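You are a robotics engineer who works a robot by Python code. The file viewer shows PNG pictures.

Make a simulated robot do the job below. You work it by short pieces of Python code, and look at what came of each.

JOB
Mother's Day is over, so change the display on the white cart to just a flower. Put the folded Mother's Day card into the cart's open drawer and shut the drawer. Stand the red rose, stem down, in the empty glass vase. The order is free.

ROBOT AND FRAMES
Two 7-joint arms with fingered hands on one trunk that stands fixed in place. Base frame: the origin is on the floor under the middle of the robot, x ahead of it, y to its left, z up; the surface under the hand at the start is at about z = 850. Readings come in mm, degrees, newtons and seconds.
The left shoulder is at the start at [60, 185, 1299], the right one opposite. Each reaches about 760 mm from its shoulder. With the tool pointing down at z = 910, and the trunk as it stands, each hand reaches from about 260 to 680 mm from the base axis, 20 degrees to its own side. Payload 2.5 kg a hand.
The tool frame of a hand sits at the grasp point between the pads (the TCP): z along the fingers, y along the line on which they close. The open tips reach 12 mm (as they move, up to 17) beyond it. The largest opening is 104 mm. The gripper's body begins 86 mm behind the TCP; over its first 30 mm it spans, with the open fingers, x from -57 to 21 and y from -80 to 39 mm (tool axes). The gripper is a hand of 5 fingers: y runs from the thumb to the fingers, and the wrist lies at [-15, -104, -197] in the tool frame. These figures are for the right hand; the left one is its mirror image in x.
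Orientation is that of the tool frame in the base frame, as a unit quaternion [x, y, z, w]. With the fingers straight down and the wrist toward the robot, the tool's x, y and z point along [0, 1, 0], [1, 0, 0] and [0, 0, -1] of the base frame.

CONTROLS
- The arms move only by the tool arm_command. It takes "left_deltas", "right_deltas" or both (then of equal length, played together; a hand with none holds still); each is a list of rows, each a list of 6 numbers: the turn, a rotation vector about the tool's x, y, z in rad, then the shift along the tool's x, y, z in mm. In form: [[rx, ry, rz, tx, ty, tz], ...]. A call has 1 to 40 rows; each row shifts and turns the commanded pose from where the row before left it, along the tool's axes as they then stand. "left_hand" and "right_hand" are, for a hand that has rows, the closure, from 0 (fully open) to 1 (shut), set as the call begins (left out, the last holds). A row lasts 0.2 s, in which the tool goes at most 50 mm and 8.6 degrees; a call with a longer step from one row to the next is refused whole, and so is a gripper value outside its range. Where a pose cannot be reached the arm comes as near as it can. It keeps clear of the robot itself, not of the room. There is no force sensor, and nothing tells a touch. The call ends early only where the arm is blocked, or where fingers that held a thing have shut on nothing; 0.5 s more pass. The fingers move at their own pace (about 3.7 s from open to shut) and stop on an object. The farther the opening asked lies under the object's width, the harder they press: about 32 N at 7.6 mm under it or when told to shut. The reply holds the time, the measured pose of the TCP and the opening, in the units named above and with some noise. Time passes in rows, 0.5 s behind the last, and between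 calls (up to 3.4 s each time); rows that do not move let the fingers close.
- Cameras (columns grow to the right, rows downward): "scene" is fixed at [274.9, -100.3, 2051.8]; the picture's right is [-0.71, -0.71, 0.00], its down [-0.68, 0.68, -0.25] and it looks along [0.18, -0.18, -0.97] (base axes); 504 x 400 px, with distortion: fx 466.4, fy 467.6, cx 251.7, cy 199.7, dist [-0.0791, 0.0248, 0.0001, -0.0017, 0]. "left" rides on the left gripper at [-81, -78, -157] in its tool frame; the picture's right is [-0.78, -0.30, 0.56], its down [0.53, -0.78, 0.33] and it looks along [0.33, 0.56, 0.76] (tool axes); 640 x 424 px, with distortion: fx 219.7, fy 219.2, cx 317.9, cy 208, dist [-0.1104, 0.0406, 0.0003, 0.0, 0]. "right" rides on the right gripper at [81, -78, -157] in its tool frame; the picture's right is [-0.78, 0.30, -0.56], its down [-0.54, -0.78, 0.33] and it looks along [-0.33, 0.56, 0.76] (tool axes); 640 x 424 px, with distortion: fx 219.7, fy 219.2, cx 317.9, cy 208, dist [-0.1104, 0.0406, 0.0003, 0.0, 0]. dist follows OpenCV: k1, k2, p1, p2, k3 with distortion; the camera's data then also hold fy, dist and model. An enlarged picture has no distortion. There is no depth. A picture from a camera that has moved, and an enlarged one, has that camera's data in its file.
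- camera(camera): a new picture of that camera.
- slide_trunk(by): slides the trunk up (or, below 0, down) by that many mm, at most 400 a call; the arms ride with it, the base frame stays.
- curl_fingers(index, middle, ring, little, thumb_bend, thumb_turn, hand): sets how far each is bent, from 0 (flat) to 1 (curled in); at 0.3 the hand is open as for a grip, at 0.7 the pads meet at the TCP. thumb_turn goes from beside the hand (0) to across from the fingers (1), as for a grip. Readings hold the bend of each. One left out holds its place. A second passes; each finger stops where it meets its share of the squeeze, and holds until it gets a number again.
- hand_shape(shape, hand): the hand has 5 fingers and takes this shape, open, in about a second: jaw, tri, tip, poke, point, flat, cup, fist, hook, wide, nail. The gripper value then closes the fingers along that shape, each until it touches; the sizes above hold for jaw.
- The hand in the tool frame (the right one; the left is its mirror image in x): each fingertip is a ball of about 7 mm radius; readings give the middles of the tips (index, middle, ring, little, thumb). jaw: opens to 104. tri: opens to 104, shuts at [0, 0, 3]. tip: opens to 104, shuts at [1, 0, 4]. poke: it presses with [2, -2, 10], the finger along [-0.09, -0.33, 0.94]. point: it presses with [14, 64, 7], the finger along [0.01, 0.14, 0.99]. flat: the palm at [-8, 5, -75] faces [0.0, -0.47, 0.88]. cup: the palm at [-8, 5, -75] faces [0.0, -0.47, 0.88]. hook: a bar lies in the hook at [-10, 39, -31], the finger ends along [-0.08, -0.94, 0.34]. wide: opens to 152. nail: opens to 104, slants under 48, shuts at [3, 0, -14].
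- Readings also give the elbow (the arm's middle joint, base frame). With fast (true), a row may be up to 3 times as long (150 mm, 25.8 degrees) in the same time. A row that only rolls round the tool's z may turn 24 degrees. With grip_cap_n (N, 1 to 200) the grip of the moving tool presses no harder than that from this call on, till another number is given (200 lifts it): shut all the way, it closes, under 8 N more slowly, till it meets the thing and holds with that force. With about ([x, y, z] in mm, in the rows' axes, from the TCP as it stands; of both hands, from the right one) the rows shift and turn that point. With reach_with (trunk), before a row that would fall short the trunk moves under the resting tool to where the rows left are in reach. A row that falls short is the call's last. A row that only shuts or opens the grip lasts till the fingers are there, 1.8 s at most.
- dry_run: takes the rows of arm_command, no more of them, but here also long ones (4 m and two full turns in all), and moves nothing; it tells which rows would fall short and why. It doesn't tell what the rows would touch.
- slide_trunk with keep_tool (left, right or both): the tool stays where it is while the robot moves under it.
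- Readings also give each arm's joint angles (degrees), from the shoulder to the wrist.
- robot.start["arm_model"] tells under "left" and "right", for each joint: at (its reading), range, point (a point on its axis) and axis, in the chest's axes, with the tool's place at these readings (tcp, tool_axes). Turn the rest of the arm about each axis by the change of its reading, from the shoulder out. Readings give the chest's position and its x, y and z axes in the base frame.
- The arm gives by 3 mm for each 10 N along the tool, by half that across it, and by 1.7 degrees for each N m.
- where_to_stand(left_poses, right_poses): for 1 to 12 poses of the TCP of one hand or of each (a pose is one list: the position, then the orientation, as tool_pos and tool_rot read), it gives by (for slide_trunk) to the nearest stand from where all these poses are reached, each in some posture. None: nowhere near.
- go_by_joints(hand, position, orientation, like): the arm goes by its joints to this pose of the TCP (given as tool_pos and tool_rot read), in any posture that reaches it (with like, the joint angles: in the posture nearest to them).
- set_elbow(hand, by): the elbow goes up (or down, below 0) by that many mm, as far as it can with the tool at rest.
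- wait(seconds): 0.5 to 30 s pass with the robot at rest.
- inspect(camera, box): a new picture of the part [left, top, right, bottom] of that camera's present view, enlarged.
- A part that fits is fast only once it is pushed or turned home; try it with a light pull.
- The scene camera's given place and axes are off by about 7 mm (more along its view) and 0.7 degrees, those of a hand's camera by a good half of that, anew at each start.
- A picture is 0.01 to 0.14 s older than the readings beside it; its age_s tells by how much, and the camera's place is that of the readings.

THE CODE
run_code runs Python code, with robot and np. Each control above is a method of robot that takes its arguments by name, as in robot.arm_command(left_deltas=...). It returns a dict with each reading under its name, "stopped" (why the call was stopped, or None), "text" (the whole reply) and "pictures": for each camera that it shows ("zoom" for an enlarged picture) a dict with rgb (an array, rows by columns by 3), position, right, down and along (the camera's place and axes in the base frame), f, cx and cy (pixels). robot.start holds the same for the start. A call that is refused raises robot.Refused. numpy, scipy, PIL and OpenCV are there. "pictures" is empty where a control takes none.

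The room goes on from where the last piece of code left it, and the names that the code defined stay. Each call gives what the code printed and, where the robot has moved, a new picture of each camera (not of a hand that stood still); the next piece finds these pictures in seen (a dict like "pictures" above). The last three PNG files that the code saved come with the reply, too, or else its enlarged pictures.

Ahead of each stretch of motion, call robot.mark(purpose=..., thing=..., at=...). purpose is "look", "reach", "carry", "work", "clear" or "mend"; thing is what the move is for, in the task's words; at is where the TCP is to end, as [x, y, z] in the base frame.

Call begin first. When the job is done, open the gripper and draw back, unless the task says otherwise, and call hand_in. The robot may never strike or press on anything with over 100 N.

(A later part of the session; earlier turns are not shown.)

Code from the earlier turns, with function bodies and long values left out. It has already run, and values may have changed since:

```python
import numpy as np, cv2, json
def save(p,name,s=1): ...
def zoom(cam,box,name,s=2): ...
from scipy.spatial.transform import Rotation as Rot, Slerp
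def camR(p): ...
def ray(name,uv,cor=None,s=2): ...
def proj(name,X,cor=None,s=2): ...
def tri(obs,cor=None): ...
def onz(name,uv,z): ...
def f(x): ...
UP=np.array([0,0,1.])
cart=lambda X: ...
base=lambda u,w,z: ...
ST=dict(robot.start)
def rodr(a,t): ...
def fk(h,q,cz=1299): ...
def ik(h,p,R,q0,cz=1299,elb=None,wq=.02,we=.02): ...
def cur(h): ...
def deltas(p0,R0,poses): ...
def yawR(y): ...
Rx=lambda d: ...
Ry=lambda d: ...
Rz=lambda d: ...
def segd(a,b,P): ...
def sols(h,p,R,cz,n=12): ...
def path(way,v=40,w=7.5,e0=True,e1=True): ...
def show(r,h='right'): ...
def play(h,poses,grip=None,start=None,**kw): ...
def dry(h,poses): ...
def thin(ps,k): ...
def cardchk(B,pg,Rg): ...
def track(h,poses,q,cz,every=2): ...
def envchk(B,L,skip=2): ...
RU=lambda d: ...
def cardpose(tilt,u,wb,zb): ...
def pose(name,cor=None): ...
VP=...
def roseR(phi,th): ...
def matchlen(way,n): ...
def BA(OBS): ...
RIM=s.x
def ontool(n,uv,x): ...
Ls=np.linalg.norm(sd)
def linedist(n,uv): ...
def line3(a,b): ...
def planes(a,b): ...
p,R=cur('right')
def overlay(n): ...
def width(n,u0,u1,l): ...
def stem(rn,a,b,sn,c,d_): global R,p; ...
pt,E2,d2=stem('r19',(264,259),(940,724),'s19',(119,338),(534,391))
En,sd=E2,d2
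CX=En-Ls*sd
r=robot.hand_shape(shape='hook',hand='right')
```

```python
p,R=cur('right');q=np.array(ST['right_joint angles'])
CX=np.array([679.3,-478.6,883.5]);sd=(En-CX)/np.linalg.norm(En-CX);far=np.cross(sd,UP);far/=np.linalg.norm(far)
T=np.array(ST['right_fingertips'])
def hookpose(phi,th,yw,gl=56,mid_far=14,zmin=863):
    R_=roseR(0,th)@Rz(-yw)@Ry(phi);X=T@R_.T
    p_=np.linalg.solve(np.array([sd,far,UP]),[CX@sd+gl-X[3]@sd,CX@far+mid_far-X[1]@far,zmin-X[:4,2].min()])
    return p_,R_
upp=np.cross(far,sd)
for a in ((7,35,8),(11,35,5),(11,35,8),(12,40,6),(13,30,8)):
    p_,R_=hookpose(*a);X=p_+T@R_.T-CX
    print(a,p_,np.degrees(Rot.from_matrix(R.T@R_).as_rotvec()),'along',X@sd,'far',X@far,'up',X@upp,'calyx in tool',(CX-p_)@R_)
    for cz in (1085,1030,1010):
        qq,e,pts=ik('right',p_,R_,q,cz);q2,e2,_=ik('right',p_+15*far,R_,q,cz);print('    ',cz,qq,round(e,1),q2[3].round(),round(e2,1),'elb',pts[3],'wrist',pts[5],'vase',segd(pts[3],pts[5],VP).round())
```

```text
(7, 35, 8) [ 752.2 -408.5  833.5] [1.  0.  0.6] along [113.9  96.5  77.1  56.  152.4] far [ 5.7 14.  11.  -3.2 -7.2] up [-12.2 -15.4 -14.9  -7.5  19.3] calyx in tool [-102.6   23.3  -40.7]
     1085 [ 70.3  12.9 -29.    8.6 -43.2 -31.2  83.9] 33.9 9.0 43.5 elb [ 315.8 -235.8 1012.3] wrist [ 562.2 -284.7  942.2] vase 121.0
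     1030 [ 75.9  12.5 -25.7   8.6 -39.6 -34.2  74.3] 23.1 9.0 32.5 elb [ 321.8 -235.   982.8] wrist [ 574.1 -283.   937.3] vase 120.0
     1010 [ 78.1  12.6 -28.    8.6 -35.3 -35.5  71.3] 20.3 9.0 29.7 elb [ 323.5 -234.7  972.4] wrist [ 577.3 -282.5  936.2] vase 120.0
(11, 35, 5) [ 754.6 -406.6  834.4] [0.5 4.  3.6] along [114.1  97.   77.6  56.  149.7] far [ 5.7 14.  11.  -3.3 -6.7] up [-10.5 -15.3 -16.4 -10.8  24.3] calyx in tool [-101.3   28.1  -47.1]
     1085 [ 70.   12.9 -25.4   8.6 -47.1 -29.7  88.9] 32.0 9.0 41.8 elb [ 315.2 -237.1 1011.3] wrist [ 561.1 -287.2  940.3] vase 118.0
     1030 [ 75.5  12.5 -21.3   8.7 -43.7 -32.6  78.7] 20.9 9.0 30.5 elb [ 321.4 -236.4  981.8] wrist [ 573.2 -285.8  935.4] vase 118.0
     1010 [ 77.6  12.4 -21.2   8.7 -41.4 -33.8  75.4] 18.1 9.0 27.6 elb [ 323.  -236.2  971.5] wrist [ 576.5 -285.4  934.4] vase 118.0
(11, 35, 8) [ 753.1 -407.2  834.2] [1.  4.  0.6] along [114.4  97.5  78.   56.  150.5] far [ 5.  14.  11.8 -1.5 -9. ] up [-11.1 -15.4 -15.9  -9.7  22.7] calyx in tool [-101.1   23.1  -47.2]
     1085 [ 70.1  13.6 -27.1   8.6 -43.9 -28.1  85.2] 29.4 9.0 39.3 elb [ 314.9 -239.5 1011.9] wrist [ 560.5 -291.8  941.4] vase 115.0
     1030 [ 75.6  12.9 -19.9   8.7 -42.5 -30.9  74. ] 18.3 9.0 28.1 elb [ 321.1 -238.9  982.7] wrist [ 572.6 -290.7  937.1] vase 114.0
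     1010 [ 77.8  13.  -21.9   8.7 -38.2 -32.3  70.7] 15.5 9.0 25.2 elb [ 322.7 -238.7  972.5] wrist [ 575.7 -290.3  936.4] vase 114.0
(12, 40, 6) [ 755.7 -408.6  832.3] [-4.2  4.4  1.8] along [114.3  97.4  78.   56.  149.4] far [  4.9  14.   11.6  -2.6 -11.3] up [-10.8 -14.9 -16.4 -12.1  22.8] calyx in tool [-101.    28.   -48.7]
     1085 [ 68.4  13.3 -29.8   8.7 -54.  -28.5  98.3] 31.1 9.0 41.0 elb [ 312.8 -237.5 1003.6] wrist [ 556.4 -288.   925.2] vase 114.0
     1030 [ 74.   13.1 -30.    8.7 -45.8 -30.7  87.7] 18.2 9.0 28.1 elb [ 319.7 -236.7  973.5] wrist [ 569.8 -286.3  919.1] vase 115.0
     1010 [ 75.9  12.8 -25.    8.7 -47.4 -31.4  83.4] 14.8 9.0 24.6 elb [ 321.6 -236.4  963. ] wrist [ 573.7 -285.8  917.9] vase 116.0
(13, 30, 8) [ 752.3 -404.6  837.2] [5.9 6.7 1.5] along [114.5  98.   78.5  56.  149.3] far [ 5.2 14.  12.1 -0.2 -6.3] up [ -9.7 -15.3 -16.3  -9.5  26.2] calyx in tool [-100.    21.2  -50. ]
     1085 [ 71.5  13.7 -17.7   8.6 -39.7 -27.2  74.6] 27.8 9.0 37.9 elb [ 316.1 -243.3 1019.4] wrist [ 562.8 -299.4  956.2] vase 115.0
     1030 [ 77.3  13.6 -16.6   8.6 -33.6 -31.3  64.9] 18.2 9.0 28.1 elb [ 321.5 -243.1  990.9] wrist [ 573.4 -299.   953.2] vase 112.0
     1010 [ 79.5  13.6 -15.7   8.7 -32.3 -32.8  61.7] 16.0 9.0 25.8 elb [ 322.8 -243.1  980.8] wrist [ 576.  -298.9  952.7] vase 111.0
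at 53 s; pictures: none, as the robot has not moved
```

```python
for a in ((9,35,20),(9,35,24),(11,35,24),(9,38,27),(12,35,27)):
    p_,R_=hookpose(*a,gl=54,mid_far=20);X=p_+T@R_.T-CX;need=max(0,12-(X@far)[:4].min())
    print(a,p_,np.degrees(Rot.from_matrix(R.T@R_).as_rotvec()),'along',X@sd,'far',X@far,'up',X@upp,'calyx in tool',(CX-p_)@R_)
    for cz in (1040,1010):
        qq,e,pts=ik('right',p_,R_,q,cz);q2,e2,_=ik('right',p_+need*far,R_,q,cz);print('    ',cz,qq,round(e,1),q2[3].round(),round(e2,1),'elb',pts[3],'wrist',pts[5],'vase',segd(pts[3],pts[5],VP).round())
def hookpose2(yaw,phi,th,**k):
    R_=Rz(yaw)@roseR(0,th)@Rz(-7)@Ry(phi);X=T@R_.T
    return np.linalg.solve(np.array([sd,far,UP]),[CX@sd+k['gl']-X[3]@sd,CX@far+12-(X@far)[:4].min(),863-X[:4,2].min()]),R_
for a in ((12,9,35),(16,9,35),(20,9,35),(16,9,40)):
    p_,R_=hookpose2(*a,gl=54);X=p_+T@R_.T-CX
    print('B',a,p_,np.degrees(Rot.from_matrix(R.T@R_).as_rotvec()),'along',X@sd,'far',X@far,'up',X@upp,'calyx in tool',(CX-p_)@R_)
    for cz in (1040,1010):
        qq,e,pts=ik('right',p_,R_,q,cz);print('    ',cz,qq,round(e,1),'elb',pts[3],'wrist',pts[5],'vase',segd(pts[3],pts[5],VP).round())
```

```text
(9, 35, 20) [ 748.2 -418.   834.1] [  2.7   2.1 -11.3] along [111.8  96.1  76.7  54.  149.9] far [  8.5  20.   20.8  10.8 -11.4] up [-13.6 -15.4 -13.1  -3.6  14.4] calyx in tool [-93.5  -0.7 -46.1]
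     1040 [ 75.3  15.2 -15.3   8.6 -35.5 -24.9  52.8] 16.1 9.0 18.5 elb [ 318.2 -250.8  992.2] wrist [ 567.  -314.1  946.2] vase 99.0
     1010 [ 78.6  15.2 -15.5   8.7 -31.  -27.4  47.1] 12.1 9.0 14.5 elb [ 320.5 -250.9  977.1] wrist [ 571.5 -314.2  945.6] vase 98.0
(9, 35, 24) [ 746.  -419.8  834.4] [  3.2   2.2 -15.3] along [111.2  96.1  76.8  54.  149.1] far [  7.6  20.   21.9  13.2 -14.5] up [-14.3 -15.4 -12.3  -1.9  12.3] calyx in tool [-90.5  -6.7 -45.7]
     1040 [ 75.6  16.  -13.6   8.6 -30.2 -23.4  43. ] 14.2 9.0 17.2 elb [ 317.5 -254.9  994.1] wrist [ 565.6 -322.1  949.9] vase 94.0
     1010 [ 78.9  16.  -12.6   8.6 -26.9 -26.   37.3] 10.3 9.0 13.3 elb [ 319.7 -255.   979.2] wrist [ 569.9 -322.4  949.5] vase 93.0
(11, 35, 24) [ 746.4 -419.2  834.6] [  3.5   4.2 -15.2] along [111.4  96.5  77.2  54.  148.2] far [  7.4  20.   22.3  14.2 -15. ] up [-13.7 -15.4 -12.8  -2.9  14.2] calyx in tool [-89.5  -6.9 -48.5]
     1040 [ 75.6  16.4 -11.6   8.6 -27.9 -22.1  40. ] 13.1 9.0 16.3 elb [ 316.9 -257.5  994.5] wrist [ 564.3 -327.2  950.7] vase 91.0
     1010 [ 79.   16.3  -9.9   8.6 -25.2 -24.9  34.3] 9.3 9.0 12.5 elb [ 319.  -257.7  979.7] wrist [ 568.6 -327.6  950.5] vase 89.0
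(9, 38, 27) [ 745.1 -422.6  833.9] [  0.8   1.3 -18.6] along [110.5  95.9  76.8  54.  148.2] far [  7.   20.   22.5  14.3 -18.1] up [-14.7 -14.7 -10.9  -0.2   9.5] calyx in tool [-88.2 -10.2 -45.1]
     1040 [ 75.   16.5 -15.6   8.6 -30.4 -20.8  41.8] 11.4 9.0 15.0 elb [ 316.4 -256.8  991.1] wrist [ 563.5 -325.8  944. ] vase 90.0
     1010 [ 78.3  16.4 -12.5   8.6 -27.9 -23.4  34.8] 7.2 9.0 10.7 elb [ 318.8 -257.   976.3] wrist [ 568.1 -326.2  943.9] vase 89.0
(12, 35, 27) [ 744.8 -420.4  835.1] [  4.1   5.2 -18.1] along [110.7  96.5  77.4  54.  146.8] far [  6.6  20.   23.3  16.5 -17.5] up [-13.8 -15.4 -12.5  -2.2  13.6] calyx in tool [-86.4 -11.3 -49.3]
     1040 [ 75.9  17.3 -10.    8.6 -20.2 -21.   29.4] 11.8 9.0 15.7 elb [ 315.8 -262.   996.3] wrist [ 562.3 -336.2  954.2] vase 86.0
     1010 [ 79.3  17.1  -6.4   8.6 -19.8 -24.   24. ] 8.2 9.0 12.0 elb [ 317.9 -262.4  981.6] wrist [ 566.3 -336.9  954.2] vase 83.0
B (12, 9, 35) [ 754.1 -418.5  833.9] [ 0.7  8.8 -8.3] along [112.6  97.5  77.9  54.  146.2] far [12.  23.9 25.1 15.7 -8.7] up [-11.5 -15.4 -15.6  -9.1  21.3] calyx in tool [-90.2   1.9 -59.5]
     1040 [ 74.1  16.4 -13.6   8.7 -37.1 -19.3  59.3] 14.6 elb [ 315.7 -256.9  987.5] wrist [ 562. -326.  937.] vase 88.0
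     1010 [ 77.4  16.3 -11.7   8.7 -32.7 -21.6  51.7] 9.9 elb [ 318.2 -257.2  972.5] wrist [ 567.  -326.5  936.3] vase 87.0
B (16, 9, 35) [ 753.4 -420.4  833.9] [  0.6  11.1 -11.6] along [112.2  98.   78.5  54.  144.3] far [ 12.   24.9  27.5  19.8 -11.1] up [-11.5 -15.3 -15.5  -9.1  21.2] calyx in tool [-85.8  -3.5 -63.1]
     1040 [ 73.9  17.6  -9.7   8.6 -29.8 -15.4  47.1] 12.7 elb [ 313.7 -263.6  987.6] wrist [ 558.1 -339.3  937. ] vase 78.0
     1010 [ 77.3  17.6  -8.    8.6 -24.7 -18.1  39.1] 7.9 elb [ 316.2 -264.2  972.6] wrist [ 563.  -340.3  936.6] vase 77.0
B (20, 9, 35) [ 752.7 -422.4  833.9] [  0.6  13.4 -14.9] along [111.5  98.2  79.   54.  141.9] far [ 12.   25.9  29.8  23.8 -13.4] up [-11.6 -15.3 -15.5  -9.1  21. ] calyx in tool [-80.7  -8.5 -66.5]
     1040 [ 73.8  19.1  -8.7   8.6 -13.5 -12.3  29.1] 11.9 elb [ 311.4 -270.6  987.6] wrist [ 553.7 -353.   937.1] vase 68.0
     1010 [ 77.2  19.   -4.9   8.6 -11.2 -15.5  21.7] 7.2 elb [ 313.8 -271.4  972.7] wrist [ 558.4 -354.5  936.8] vase 66.0
B (16, 9, 40) [ 755.7 -422.3  831.4] [ -4.4  11.  -11.9] along [112.2  98.1  78.7  54.  143.5] far [ 12.   25.2  27.8  19.6 -13.8] up [-12.3 -15.3 -15.8 -10.6  19.1] calyx in tool [-85.8   0.  -66. ]
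     1040 [ 72.1  18.  -18.2   8.7 -45.8 -12.5  70.9] 11.9 elb [ 311.9 -262.7  978.5] wrist [ 554.7 -337.4  919.4] vase 76.0
     1010 [ 75.3  17.9 -14.4   8.7 -37.  -14.   57.1] 6.1 elb [ 314.9 -263.3  963.3] wrist [ 560.6 -338.5  918.4] vase 76.0
at 53 s; pictures: none, as the robot has not moved
```

```python
lt=np.array([675.6,-469.5,855.2]);ln=np.cross(sd,lt-CX);ln/=np.linalg.norm(ln)
LEAF=[]
for uv in [(850,663),(837,668),(831,690),(835,720),(850,755),(890,787),(897,750),(895,715),(885,695)]:
    o,d=ray('r19',uv);X=o+d*((CX-o)@ln)/(d@ln)-CX;LEAF.append(X+CX);print(uv,np.array([X@sd,X@far,X@upp]))
def hookpose3(phi,th,yw,gr,clear=11.5):
    R_=roseR(0,th)@Rz(-yw)@Ry(phi);X=T@R_.T
    return np.linalg.solve(np.array([sd,far,UP]),[CX@sd+gr-X[2]@sd,CX@far+clear-(X@far)[:3].min(),863-X[:3,2].min()]),R_
for a in ((7,35,10),(9,37,14),(11,37,17),(12,38,20),(13,40,18)):
    p_,R_=hookpose3(*a,47);X=p_+T@R_.T-CX
    print(a,p_,np.degrees(Rot.from_matrix(R.T@R_).as_rotvec()),'along',X@sd,'far',X@far,'up',X@upp,'calyx in tool',(CX-p_)@R_)
    for cz in (1020,995):
        qq,e,pts=ik('right',p_,R_,q,cz);print('    ',cz,qq,round(e,1),'elb',pts[3],'wrist',pts[5],'vase',segd(pts[3],pts[5],VP).round())
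```

```text
(850, 663) [44.9 -0.  -0. ]
(837, 668) [47.7 -1.4 -4. ]
(831, 690) [ 44.5  -3.9 -11.4]
(835, 720) [ 36.5  -6.6 -19.3]
(850, 755) [ 23.7  -9.  -26.6]
(890, 787) [  3.6  -9.6 -28.3]
(897, 750) [ 10.1  -5.4 -16. ]
(895, 715) [19.  -2.1 -6.2]
(885, 695) [26.8 -0.8 -2.4]
(7, 35, 10) [ 730.  -431.8  833.5] [ 1.3  0.  -1.4] along [ 83.7  66.4  47.   25.6 122.4] far [11.5 20.3 17.9  4.3 -2.5] up [-14.1 -17.  -16.1  -8.3  16.6] calyx in tool [-71.2  21.  -41.8]
     1020 [ 76.9  14.6 -17.9   8.7 -41.5 -33.3  66.1] 6.2 elb [ 320.3 -247.   978.8] wrist [ 571.1 -306.6  939.3] vase 103.0
     995 [ 79.6  14.5 -16.7   8.7 -39.6 -35.1  61.6] 3.4 elb [ 322.  -246.9  966.5] wrist [ 574.5 -306.4  939.4] vase 102.0
(9, 37, 14) [ 729.1 -434.8  832.8] [-0.1  1.7 -5.6] along [ 83.1  66.6  47.   24.8 121. ] far [11.5 21.7 20.8  8.6 -6.2] up [-14.6 -17.  -15.9  -8.2  15.2] calyx in tool [-68.5  16.3 -44.7]
     1020 [ 76.1  15.9 -16.9   9.2 -40.1 -28.9  61.5] 0.5 elb [ 318.2 -253.5  975.8] wrist [ 567.5 -318.6  935.7] vase 93.0
     995 [ 73.2  17.2 -13.3  20.5 -33.2 -34.9  50.3] 0.0 elb [ 313.9 -260.5  938.9] wrist [ 568.1 -318.6  935.8] vase 87.0
(11, 37, 17) [ 727.9 -436.5  833.2] [ 0.5  3.7 -8.6] along [ 82.4  66.6  47.   24.1 119.3] far [11.5 22.7 23.  12.3 -8.3] up [-14.6 -17.  -15.8  -7.9  15.2] calyx in tool [-65.6  12.3 -47. ]
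     1020 [ 70.3  18.6 -12.5  21.1 -29.1 -30.3  46.4] 0.0 elb [ 308.8 -266.9  951.6] wrist [ 561.3 -331.1  938.8] vase 77.0
     995 [ 70.4  19.3 -11.8  26.4 -24.4 -34.6  40.4] 0.0 elb [ 307.9 -270.3  927.5] wrist [ 561.3 -331.1  938.8] vase 75.0
(12, 38, 20) [ 726.9 -438.7  833. ] [  0.1   4.4 -11.7] along [ 81.8  66.5  47.   23.7 118.2] far [ 11.5  23.5  24.8  15.2 -10.5] up [-15.  -17.  -15.4  -7.2  13.8] calyx in tool [-63.2   9.  -48.3]
     1020 [ 68.1  20.3 -12.7  25.1 -22.2 -29.5  38.8] 0.0 elb [ 303.6 -274.6  943.1] wrist [ 556.  -340.2  938.4] vase 67.0
     995 [ 68.7  21.  -12.5  29.5 -18.1 -33.7  34. ] 0.0 elb [ 303.4 -277.8  921.1] wrist [ 556.  -340.2  938.4] vase 66.0
(13, 40, 18) [ 728.6 -438.4  832. ] [ -2.1   5.  -10.1] along [ 82.   66.6  47.   23.6 117.7] far [ 11.5  23.3  24.2  14.  -10.8] up [-14.8 -17.  -16.1  -8.9  14.6] calyx in tool [-63.9  12.1 -49.6]
     1020 [ 66.5  20.3 -13.5  26.3 -26.9 -28.5  45.8] 0.0 elb [ 301.4 -274.3  936.1] wrist [ 554.5 -336.8  929.2] vase 69.0
     995 [ 66.9  21.1 -13.3  31.  -21.9 -32.5  40.1] 0.0 elb [ 300.9 -277.9  913.7] wrist [ 554.5 -336.8  929.2] vase 63.0
at 53 s; pictures: none, as the robot has not moved
```

```python
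pk,Rk=hookpose3(10.5,37,16,48,clear=12);print(pk)
dzt=1005-ST['chest position'][2]
H=path([(p,R),(pk-dzt*UP,Rk)],v=10,w=4)
t=dry('right',H)['text']
if t.startswith('every'):
    robot.mark(purpose='mend',thing='red rose',at=pk.round(1).tolist())
    r=play('right',H)
    pts=fk('right',ST['right_joint angles'],1005)[2];dv=segd(pts[3],pts[5],VP);print(pts[3],dv)
    if dv>62 and pts[3][2]>905:
        r=robot.slide_trunk(by=float(pk[2]-ST['right_tool_pos'][2]));show(r)
        p,R=cur('right');X=p+T@R.T-CX;print('along',X@sd,'far',X@far,'up',X@upp,'z',(X+CX)[:,2])
        zoom('right',[60,30,460,340],'r21');zoom('scene',[130,60,280,150],'s21')
```

```text
[ 729.4 -435.7  833.1]
every row is in reach
right fingertips at the last pose, as now bent (base frame): [[754.0, -440.0, 946.0], [747.0, -459.0, 944.0], [732.0, -470.0, 947.0], [707.0, -474.0, 955.0], [775.0, -402.0, 973.0]]
stopped None | t 54.2 chest [-0.4, -0.0, 1085.5]
  tool_pos [730.1, -435.2, 914.6]
  tool_rot [0.845, 0.445, 0.104, 0.278]
  width 39.9
  bend [0.59, 0.53, 0.58, 0.67, 0.77, 0.13]
  fingertips [[8.1, 34.0, -16.6], [-10.3, 36.9, -10.7], [-28.1, 30.7, -14.8], [-45.9, 22.3, -29.6], [48.9, 49.6, -42.2]]
  joint angles [72.1, 17.9, -12.3, 21.0, -30.2, -32.5, 46.4]
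  elbow [311.9, -265.1, 1026.8]
["right joints allow a turn about the tool's z of: [0.0, -20.0]"]
[ 311.7 -264.   944.3] 81.42645953754855
stopped None | t 55.7 chest [-0.7, 0.0, 1003.5]
  tool_pos [729.5, -435.3, 833.7]
  tool_rot [0.845, 0.445, 0.104, 0.278]
  width 39.9
  bend [0.59, 0.53, 0.58, 0.67, 0.77, 0.13]
  fingertips [[8.1, 34.0, -16.6], [-10.3, 36.9, -10.7], [-28.1, 30.7, -14.8], [-45.9, 22.3, -29.6], [48.9, 49.6, -42.2]]
  joint angles [72.1, 18.0, -12.5, 21.2, -29.8, -32.6, 46.4]
  elbow [313.1, -265.6, 943.0]
along [ 84.   67.9  48.3  25.6 121.3] far [11.7 22.5 22.4 11.2 -7.4] up [-13.9 -16.3 -15.1  -7.2  15.8] z [865.2 863.6 865.9 875.  892.9]
r21 (422, 640, 3) 277.4 398.5 243.5
s21 (396, 504, 3) 1550.7 408.8 514.4
at 56 s; pictures: scene, right, left, r21.png, s21.png
```

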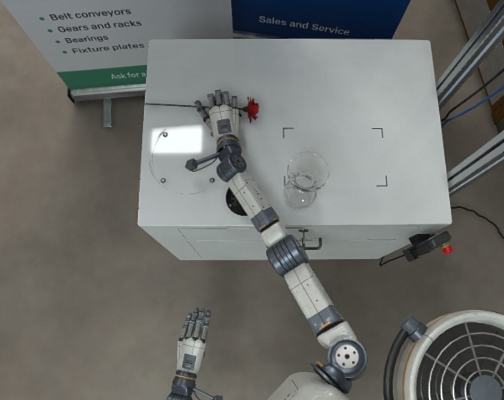

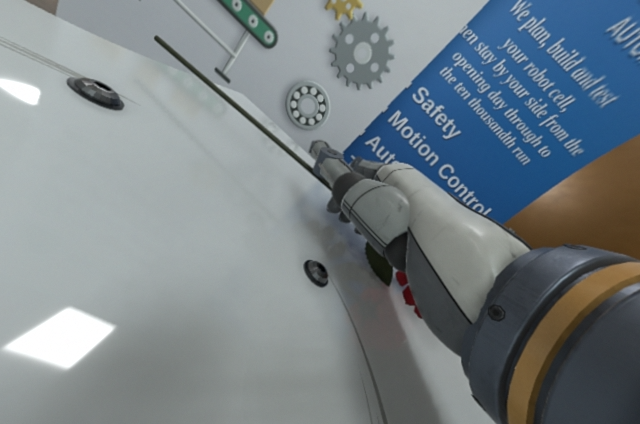

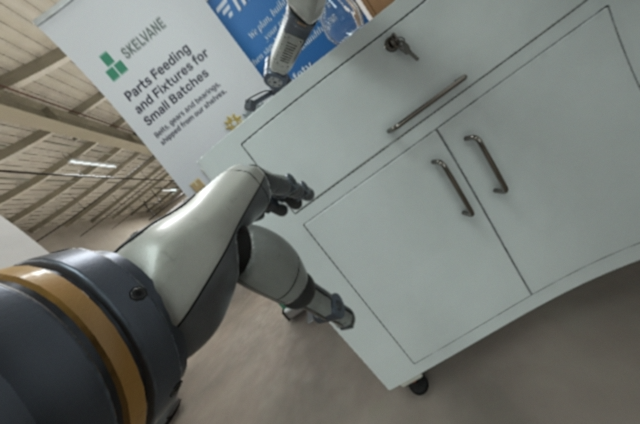

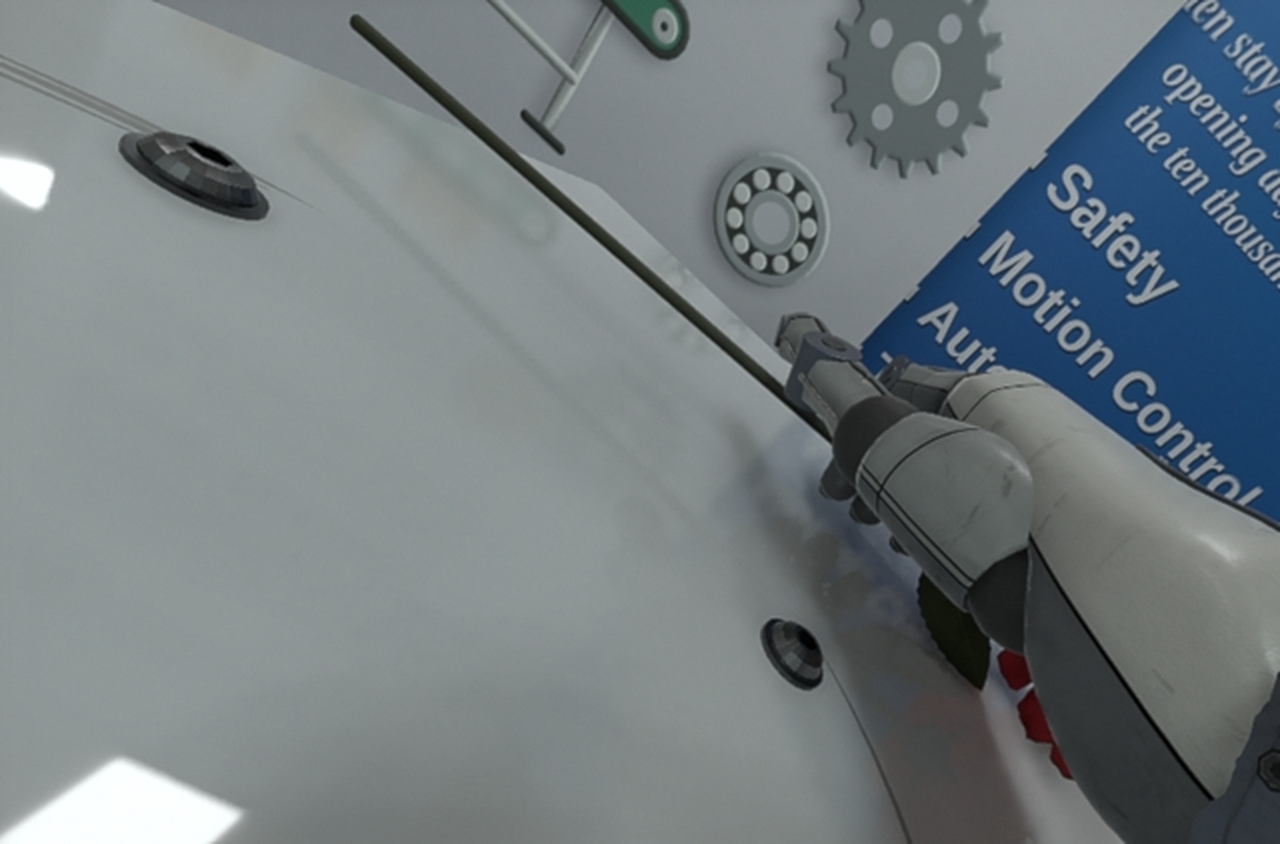

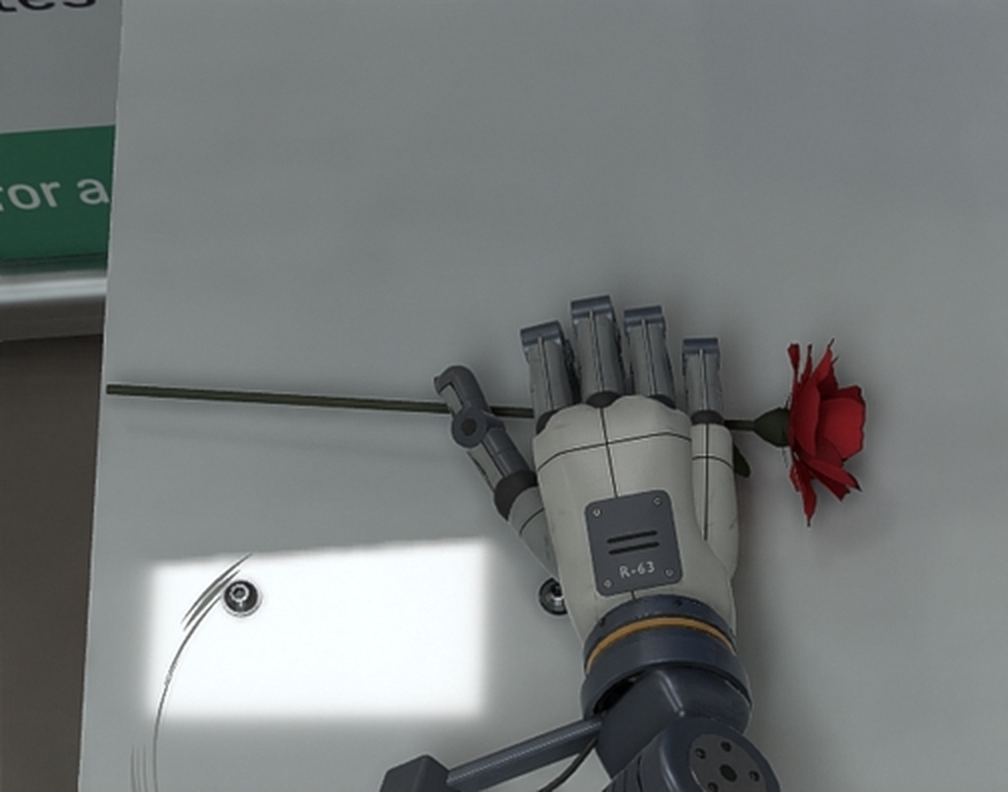

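```python
pt,E2,d2=stem('r21',(354,19),(800,407),'s21',(108,389),(530,412))
sd=d2;CX=E2-Ls*sd;far=np.cross(sd,UP);far/=np.linalg.norm(far);upp=np.cross(far,sd)
def rel():
    p,R=cur('right');X=p+np.array(ST['right_fingertips'])@R.T-CX;print('along',X@sd,'far',X@far,'up',X@upp,'z',(X+CX)[:,2]);return X
X=rel()
if (X@upp)[:3].max()<-11:
    robot.mark(purpose='reach',thing='red rose',at=pk.round(1).tolist())
    r=robot.curl_fingers(index=1.0,middle=1.0,ring=1.0,hand='right');show(r);rel()
    zoom('right',[60,30,460,340],'r22');zoom('scene',[130,60,280,150],'s22')
```

```text
tcp [ 729.5 -435.3  833.7] [ 729.2 -436.2  832.5]
plane angle 54.0
end [ 886.4 -302.9  869.5] calyx [ 679.4 -477.   882.5] at x=0 [  0.   26.3 -38.1] dir [0.969, 0.215, 0.121]
   21.0 [  3.6  -5.1 -20. ]
   30.8 [  6.  -11.6 -27.9]
   16.1 [  1.4 -12.2  10.4]
along [ 80.7  64.2  45.1  24.2 120.5] far [15.9 26.  23.2 12.6  3.9] up [-12.7 -15.4 -15.2  -7.4  16.2] z [865.9 864.  865.2 873.9 892.9]
stopped None | t 57.0 chest [-0.7, 0.0, 1003.5]
  tool_pos [729.0, -435.4, 832.3]
  tool_rot [0.845, 0.445, 0.104, 0.278]
  width 38.4
  bend [0.72, 0.67, 0.71, 0.67, 0.77, 0.13]
  fingertips [[10.1, 20.5, -18.9], [-10.9, 25.3, -12.7], [-29.5, 19.5, -18.9], [-45.9, 22.3, -29.6], [48.9, 49.6, -42.2]]
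  joint angles [72.0, 18.0, -12.6, 21.1, -29.9, -32.6, 46.5]
  elbow [309.6, -265.4, 941.4]
along [ 79.   60.5  40.4  23.9 120.1] far [ 3.2 15.6 12.1 12.4  3.6] up [-20.1 -21.8 -19.6  -8.8  14.7] z [858.7 857.8 860.9 872.5 891.5]
r22 (422, 640, 3) 277.4 398.5 243.5
s22 (396, 504, 3) 1550.7 408.8 514.4
at 57 s; pictures: scene, r22.png, s22.png
```

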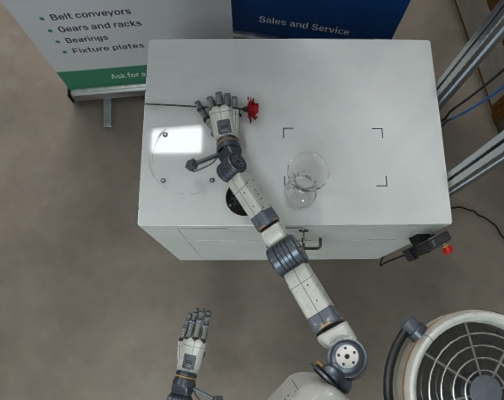

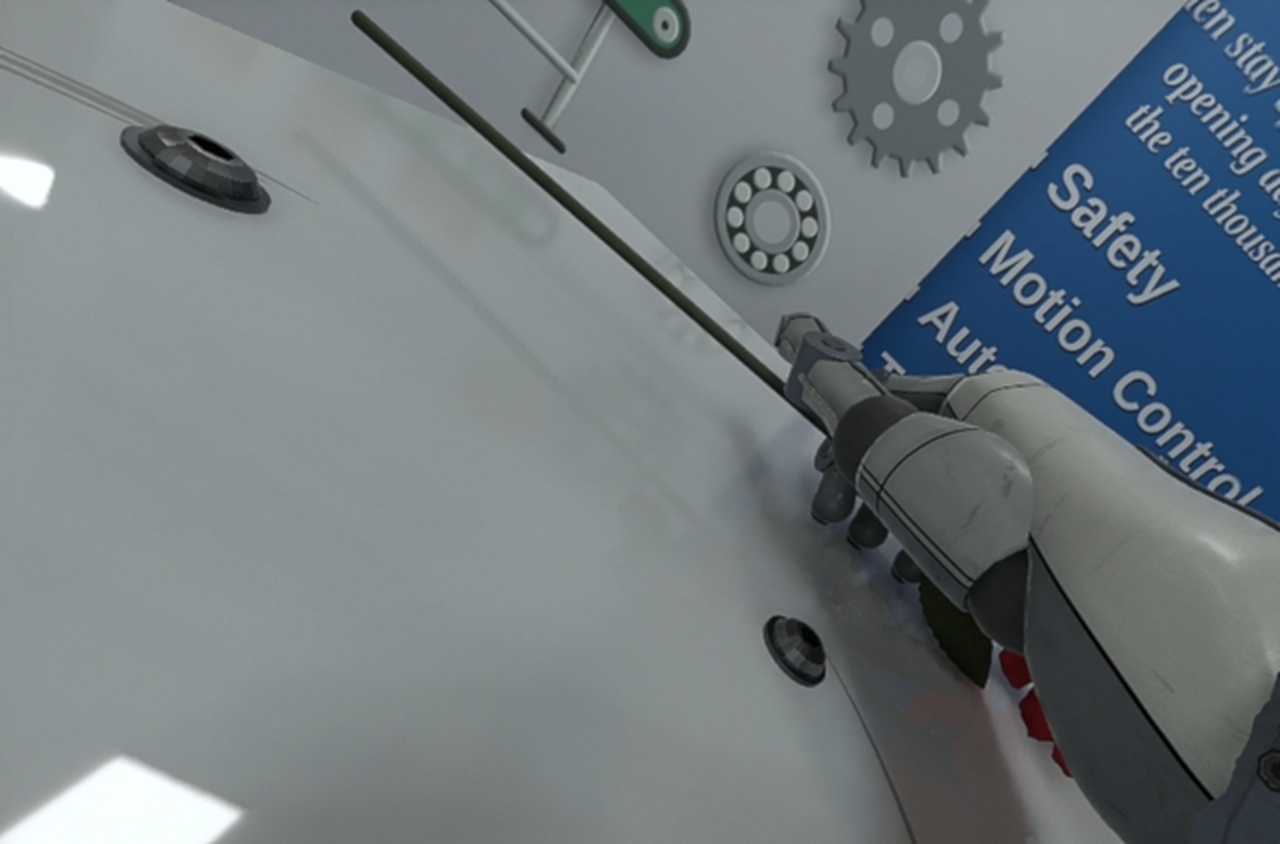

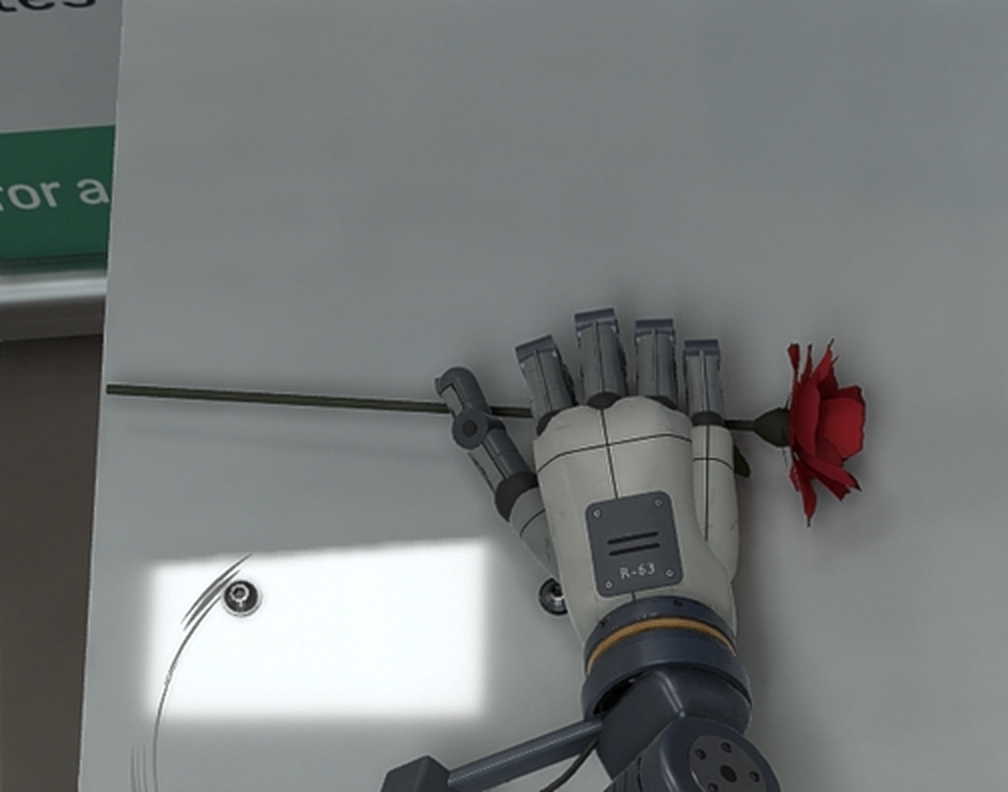

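```python
p,R=cur('right');dv=10*sd-6*far+6*UP
r=play('right',[(p+dv*k,R) for k in (.4,.75,1.0)]+[(p+dv+1*UP,R),(p+dv+2*UP,R)]);rel()
zoom('right',[30,10,460,340],'r23');zoom('scene',[130,60,280,150],'s23')
```

```text
stopped None | t 58.5 chest [-0.7, 0.0, 1003.5]
  tool_pos [733.5, -424.8, 840.8]
  tool_rot [0.845, 0.445, 0.104, 0.278]
  width 45.0
  bend [0.8, 0.78, 0.79, 0.67, 0.77, 0.13]
  fingertips [[7.9, 7.9, -29.0], [-11.6, 9.9, -24.0], [-27.1, 5.4, -28.7], [-45.9, 22.3, -29.6], [48.9, 49.6, -42.2]]
  joint angles [72.8, 16.9, -12.8, 21.5, -30.4, -34.3, 46.7]
  elbow [315.1, -258.5, 947.0]
["right joints allow a turn about the tool's z of: [0.0, -30.0]"]
along [ 82.8  65.   48.4  33.7 129.9] far [-17.1  -7.9 -10.3   7.1  -1.6] up [-10.  -12.4 -10.8   0.1  23.7] z [868.6 867.  869.4 881.  900. ]
r23 (422, 640, 3) 260.4 410.4 254.5
s23 (396, 504, 3) 1550.7 408.8 514.4
at 59 s; pictures: scene, right, r23.png, s23.png
```

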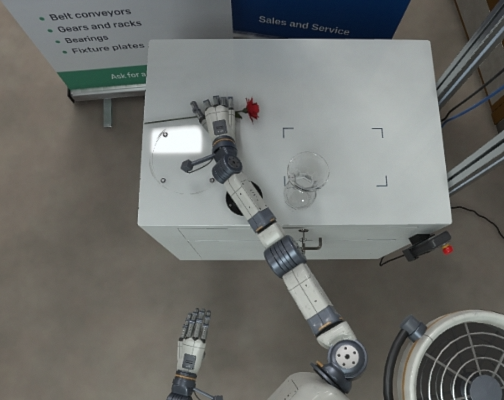

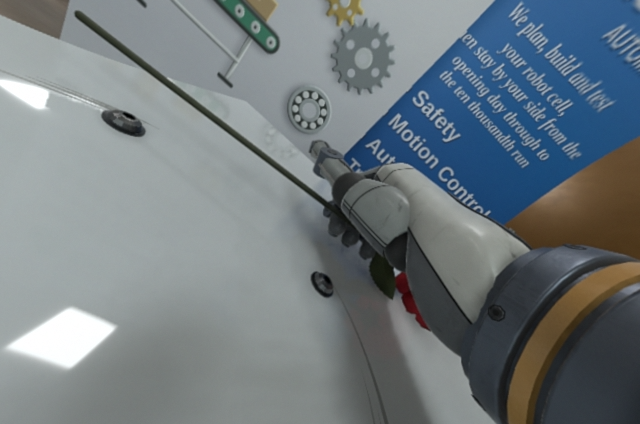

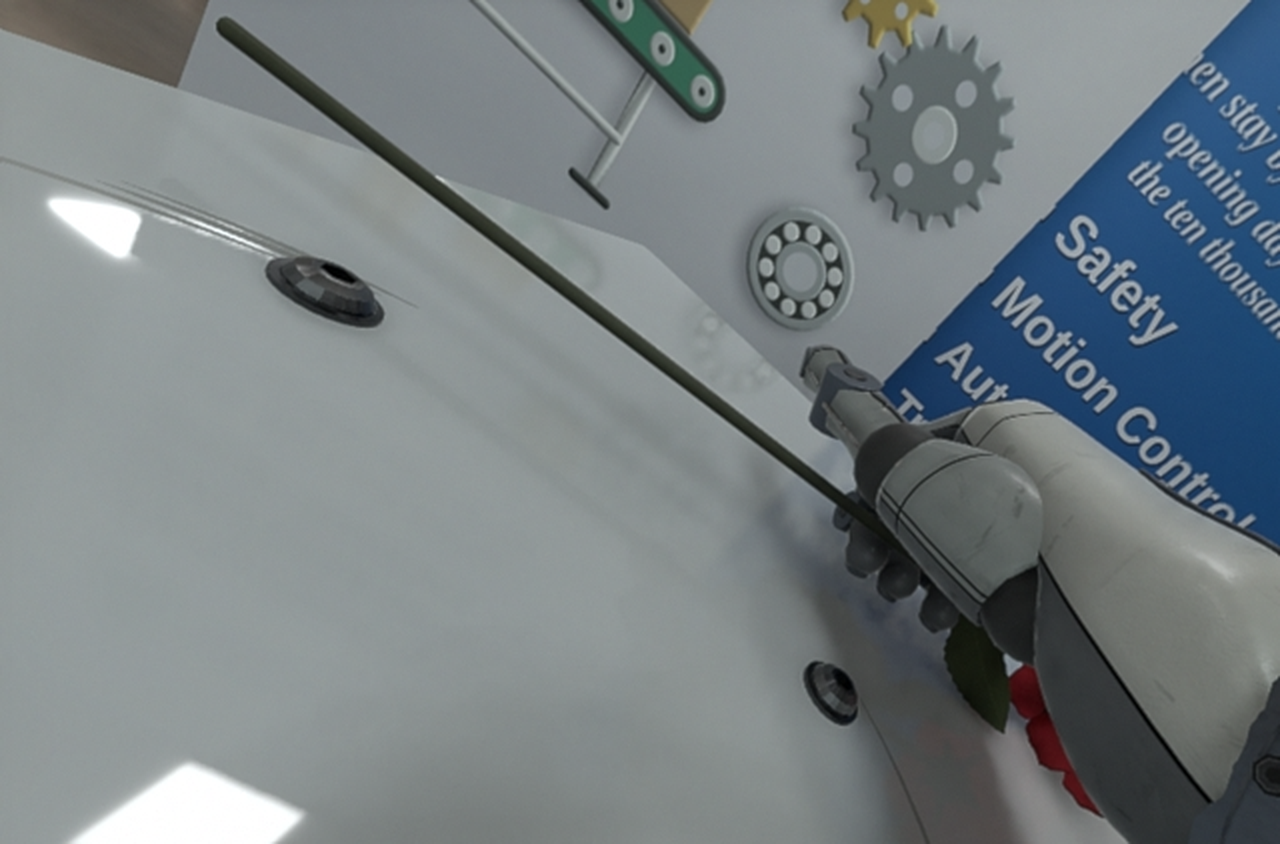

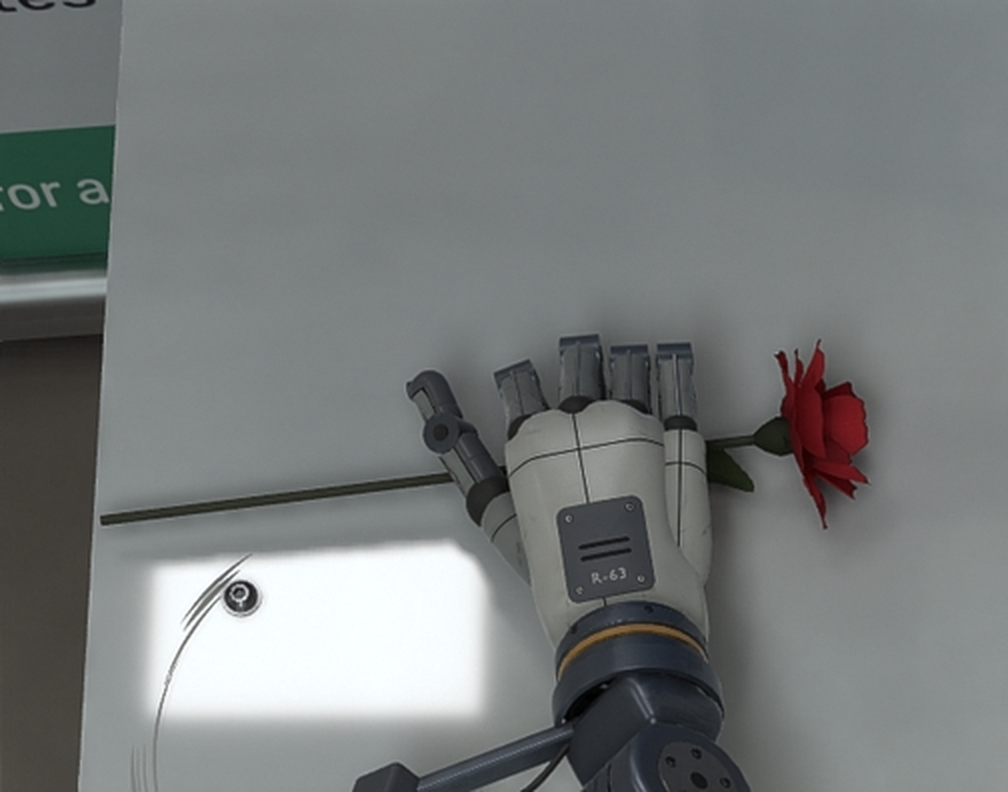

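```python
def setstem(E2,d2):
    global sd,CX,far,upp
    sd=d2;CX=E2-Ls*sd;far=np.cross(sd,UP);far/=np.linalg.norm(far);upp=np.cross(far,sd)
pt,E2,d2=stem('r23',(222,23),(860,513),'s23',(101,520),(450,478));setstem(E2,d2);rel()
```

```text
tcp [ 733.5 -424.8  840.8] [ 734.  -424.3  840.6]
plane angle 49.0
end [ 844.5 -261.4  870.2] calyx [ 673.5 -470.9  884.4] at x=0 [  0.    8.2 -42.6] dir [0.998, 0.061, 0.019]
   13.4 [  0.2   0.8 -13.4]
   18.9 [  0.5  -2.4 -18.8]
   38.3 [  2.3 -38.2   0.6]
along [ 83.7  64.5  48.6  30.9 126.9] far [ 6.9 12.6  7.1 21.7 31.2] up [-11.4 -14.  -12.4  -1.7  22.3] z [868.6 867.  869.4 881.  900. ]
at 59 s; pictures: none, as the robot has not moved
```

```python
p,R=cur('right');dv=22*sd-8*far-2*UP
H=[(p+dv*k,R) for k in (.5,.85,1.0)]
if dry('right',H)['text'].startswith('every'):
    robot.mark(purpose='reach',thing='red rose',at=(p+dv).round(1).tolist())
    r=play('right',H);rel()
    zoom('right',[0,0,460,340],'r24');zoom('scene',[130,60,280,160],'s24')
```

```text
every row is in reach
right fingertips at the last pose, as now bent (base frame): [[738.0, -389.0, 865.0], [730.0, -406.0, 864.0], [715.0, -415.0, 866.0], [717.0, -438.0, 877.0], [786.0, -369.0, 896.0]]
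stopped None | t 59.7 chest [-0.8, 0.1, 1003.5]
  tool_pos [741.5, -403.2, 839.4]
  tool_rot [0.845, 0.445, 0.105, 0.279]
  width 49.2
  bend [0.87, 0.85, 0.86, 0.67, 0.77, 0.13]
  fingertips [[6.6, 1.3, -38.2], [-9.9, 2.6, -34.6], [-26.6, -3.0, -40.2], [-45.9, 22.3, -29.6], [48.9, 49.6, -42.2]]
  joint angles [77.6, 13.4, -16.0, 11.7, -36.4, -31.9, 55.3]
  elbow [323.1, -241.5, 965.4]
["right joints allow a turn about the tool's z of: [0.0, 0.0]"]
along [103.6  87.3  70.2  52.7 148.7] far [-11.2  -7.1 -13.8  14.1  23.6] up [-7.9 -9.8 -8.  -2.  22.1] z [871.1 870.  872.7 879.6 898.6]
r24 (422, 640, 3) 252.8 422.0 259.3
s24 (396, 504, 3) 1550.7 408.8 497.8
at 60 s; pictures: scene, right, r24.png, s24.png
```

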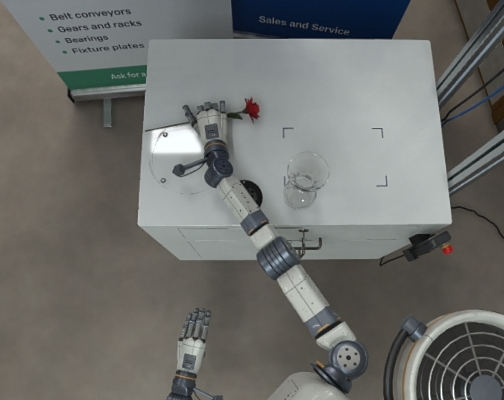

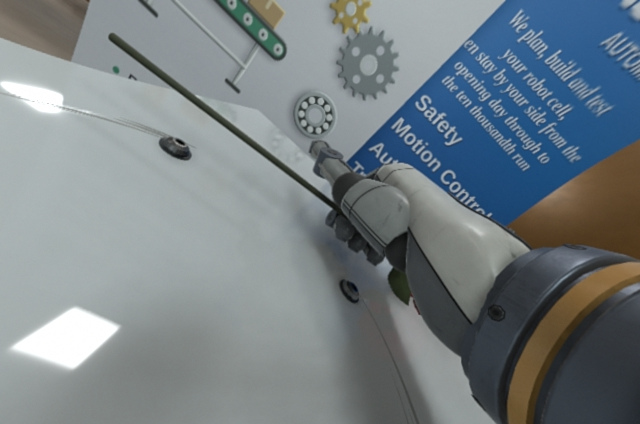

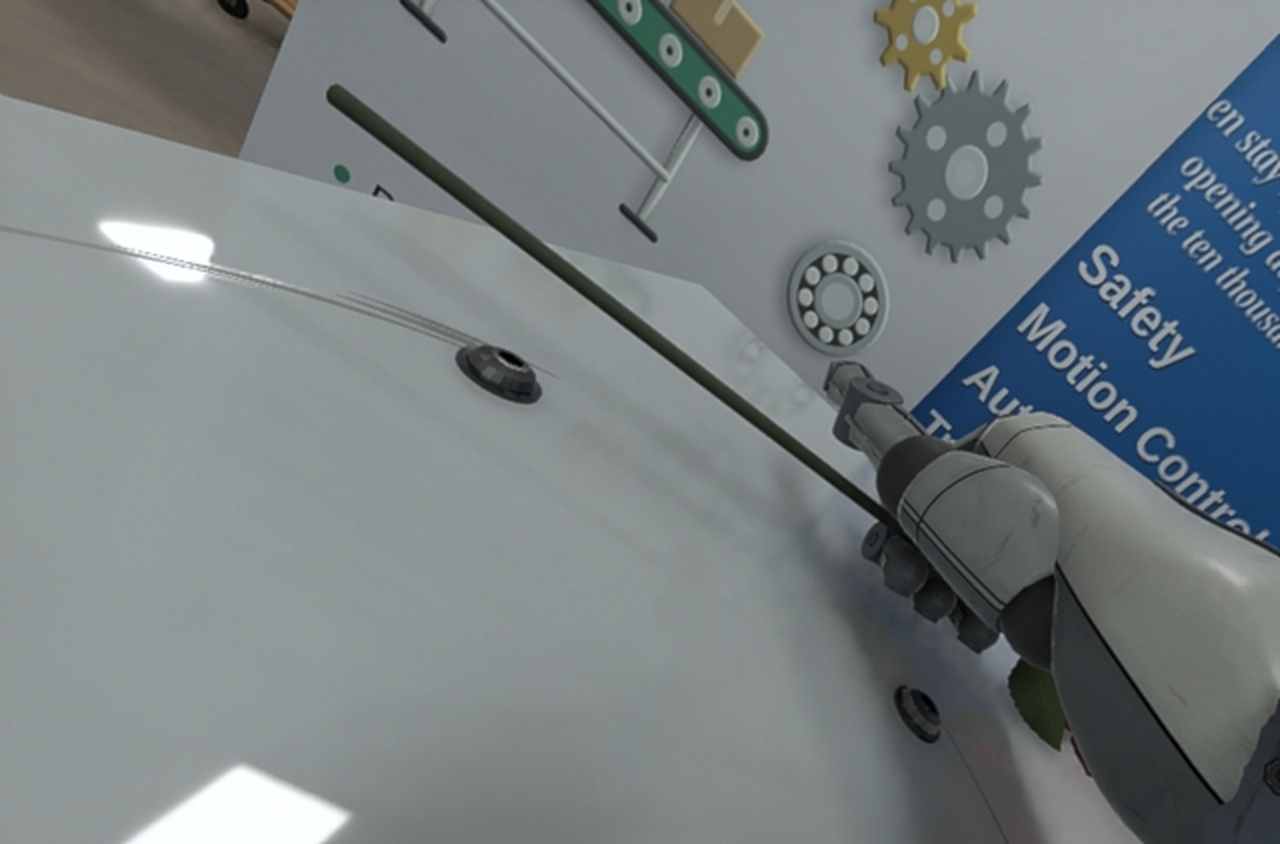

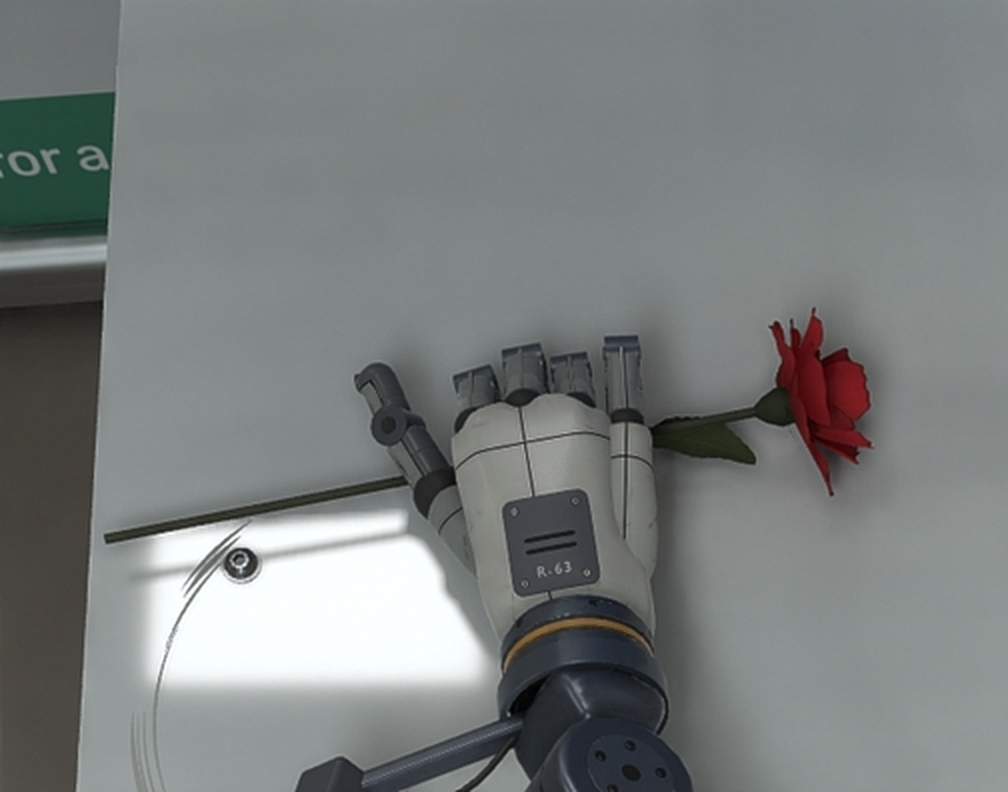

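```python
pt,E2,d2=stem('r24',(333,92),(885,516),'s24',(105,539),(400,483));setstem(E2,d2);X=rel()
r=robot.curl_fingers(index=1.0,middle=1.0,ring=1.0,little=1.0,hand='right');show(r);rel()
zoom('right',[0,0,460,340],'r25');zoom('scene',[130,60,280,160],'s25')
```

```text
tcp [ 741.5 -403.2  839.4] [ 740.8 -402.   837.1]
plane angle 50.0
end [ 823.9 -246.5  875.2] calyx [ 670.6 -469.6  884.1] at x=0 [  0.    7.5 -46.7] dir [0.999, 0.004, -0.043]
   10.7 [-0.4  6.2 -8.8]
   12.6 [ -0.5   4.8 -11.7]
   42.5 [ -0.1 -42.   -6.6]
along [104.6  87.9  71.5  51.8 147.2] far [ 0.5  3.2 -4.9 21.6 39. ] up [ -9.6 -11.2  -9.1  -2.8  19.4] z [871.1 870.  872.7 879.6 898.6]
stopped None | t 61.0 chest [-0.7, 0.0, 1003.5]
  tool_pos [741.6, -402.3, 836.8]
  tool_rot [0.845, 0.445, 0.104, 0.278]
  width 52.9
  bend [0.94, 0.92, 0.93, 0.74, 0.77, 0.13]
  fingertips [[5.8, -3.4, -50.5], [-10.0, -2.4, -45.9], [-26.3, -6.2, -51.0], [-47.2, 11.9, -32.7], [48.9, 49.6, -42.2]]
  joint angles [77.5, 13.4, -16.0, 11.8, -36.4, -32.0, 55.3]
  elbow [323.1, -241.5, 965.4]
along [105.2  89.2  73.1  51.5 148.1] far [-10.7  -7.6 -13.9  10.9  38.7] up [-4.6 -7.2 -4.5 -8.6 16.7] z [876.1 874.  877.2 873.8 896. ]
r25 (422, 640, 3) 252.8 422.0 259.3
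s25 (396, 504, 3) 1550.7 408.8 497.8
at 61 s; pictures: scene, right, r25.png, s25.png
```

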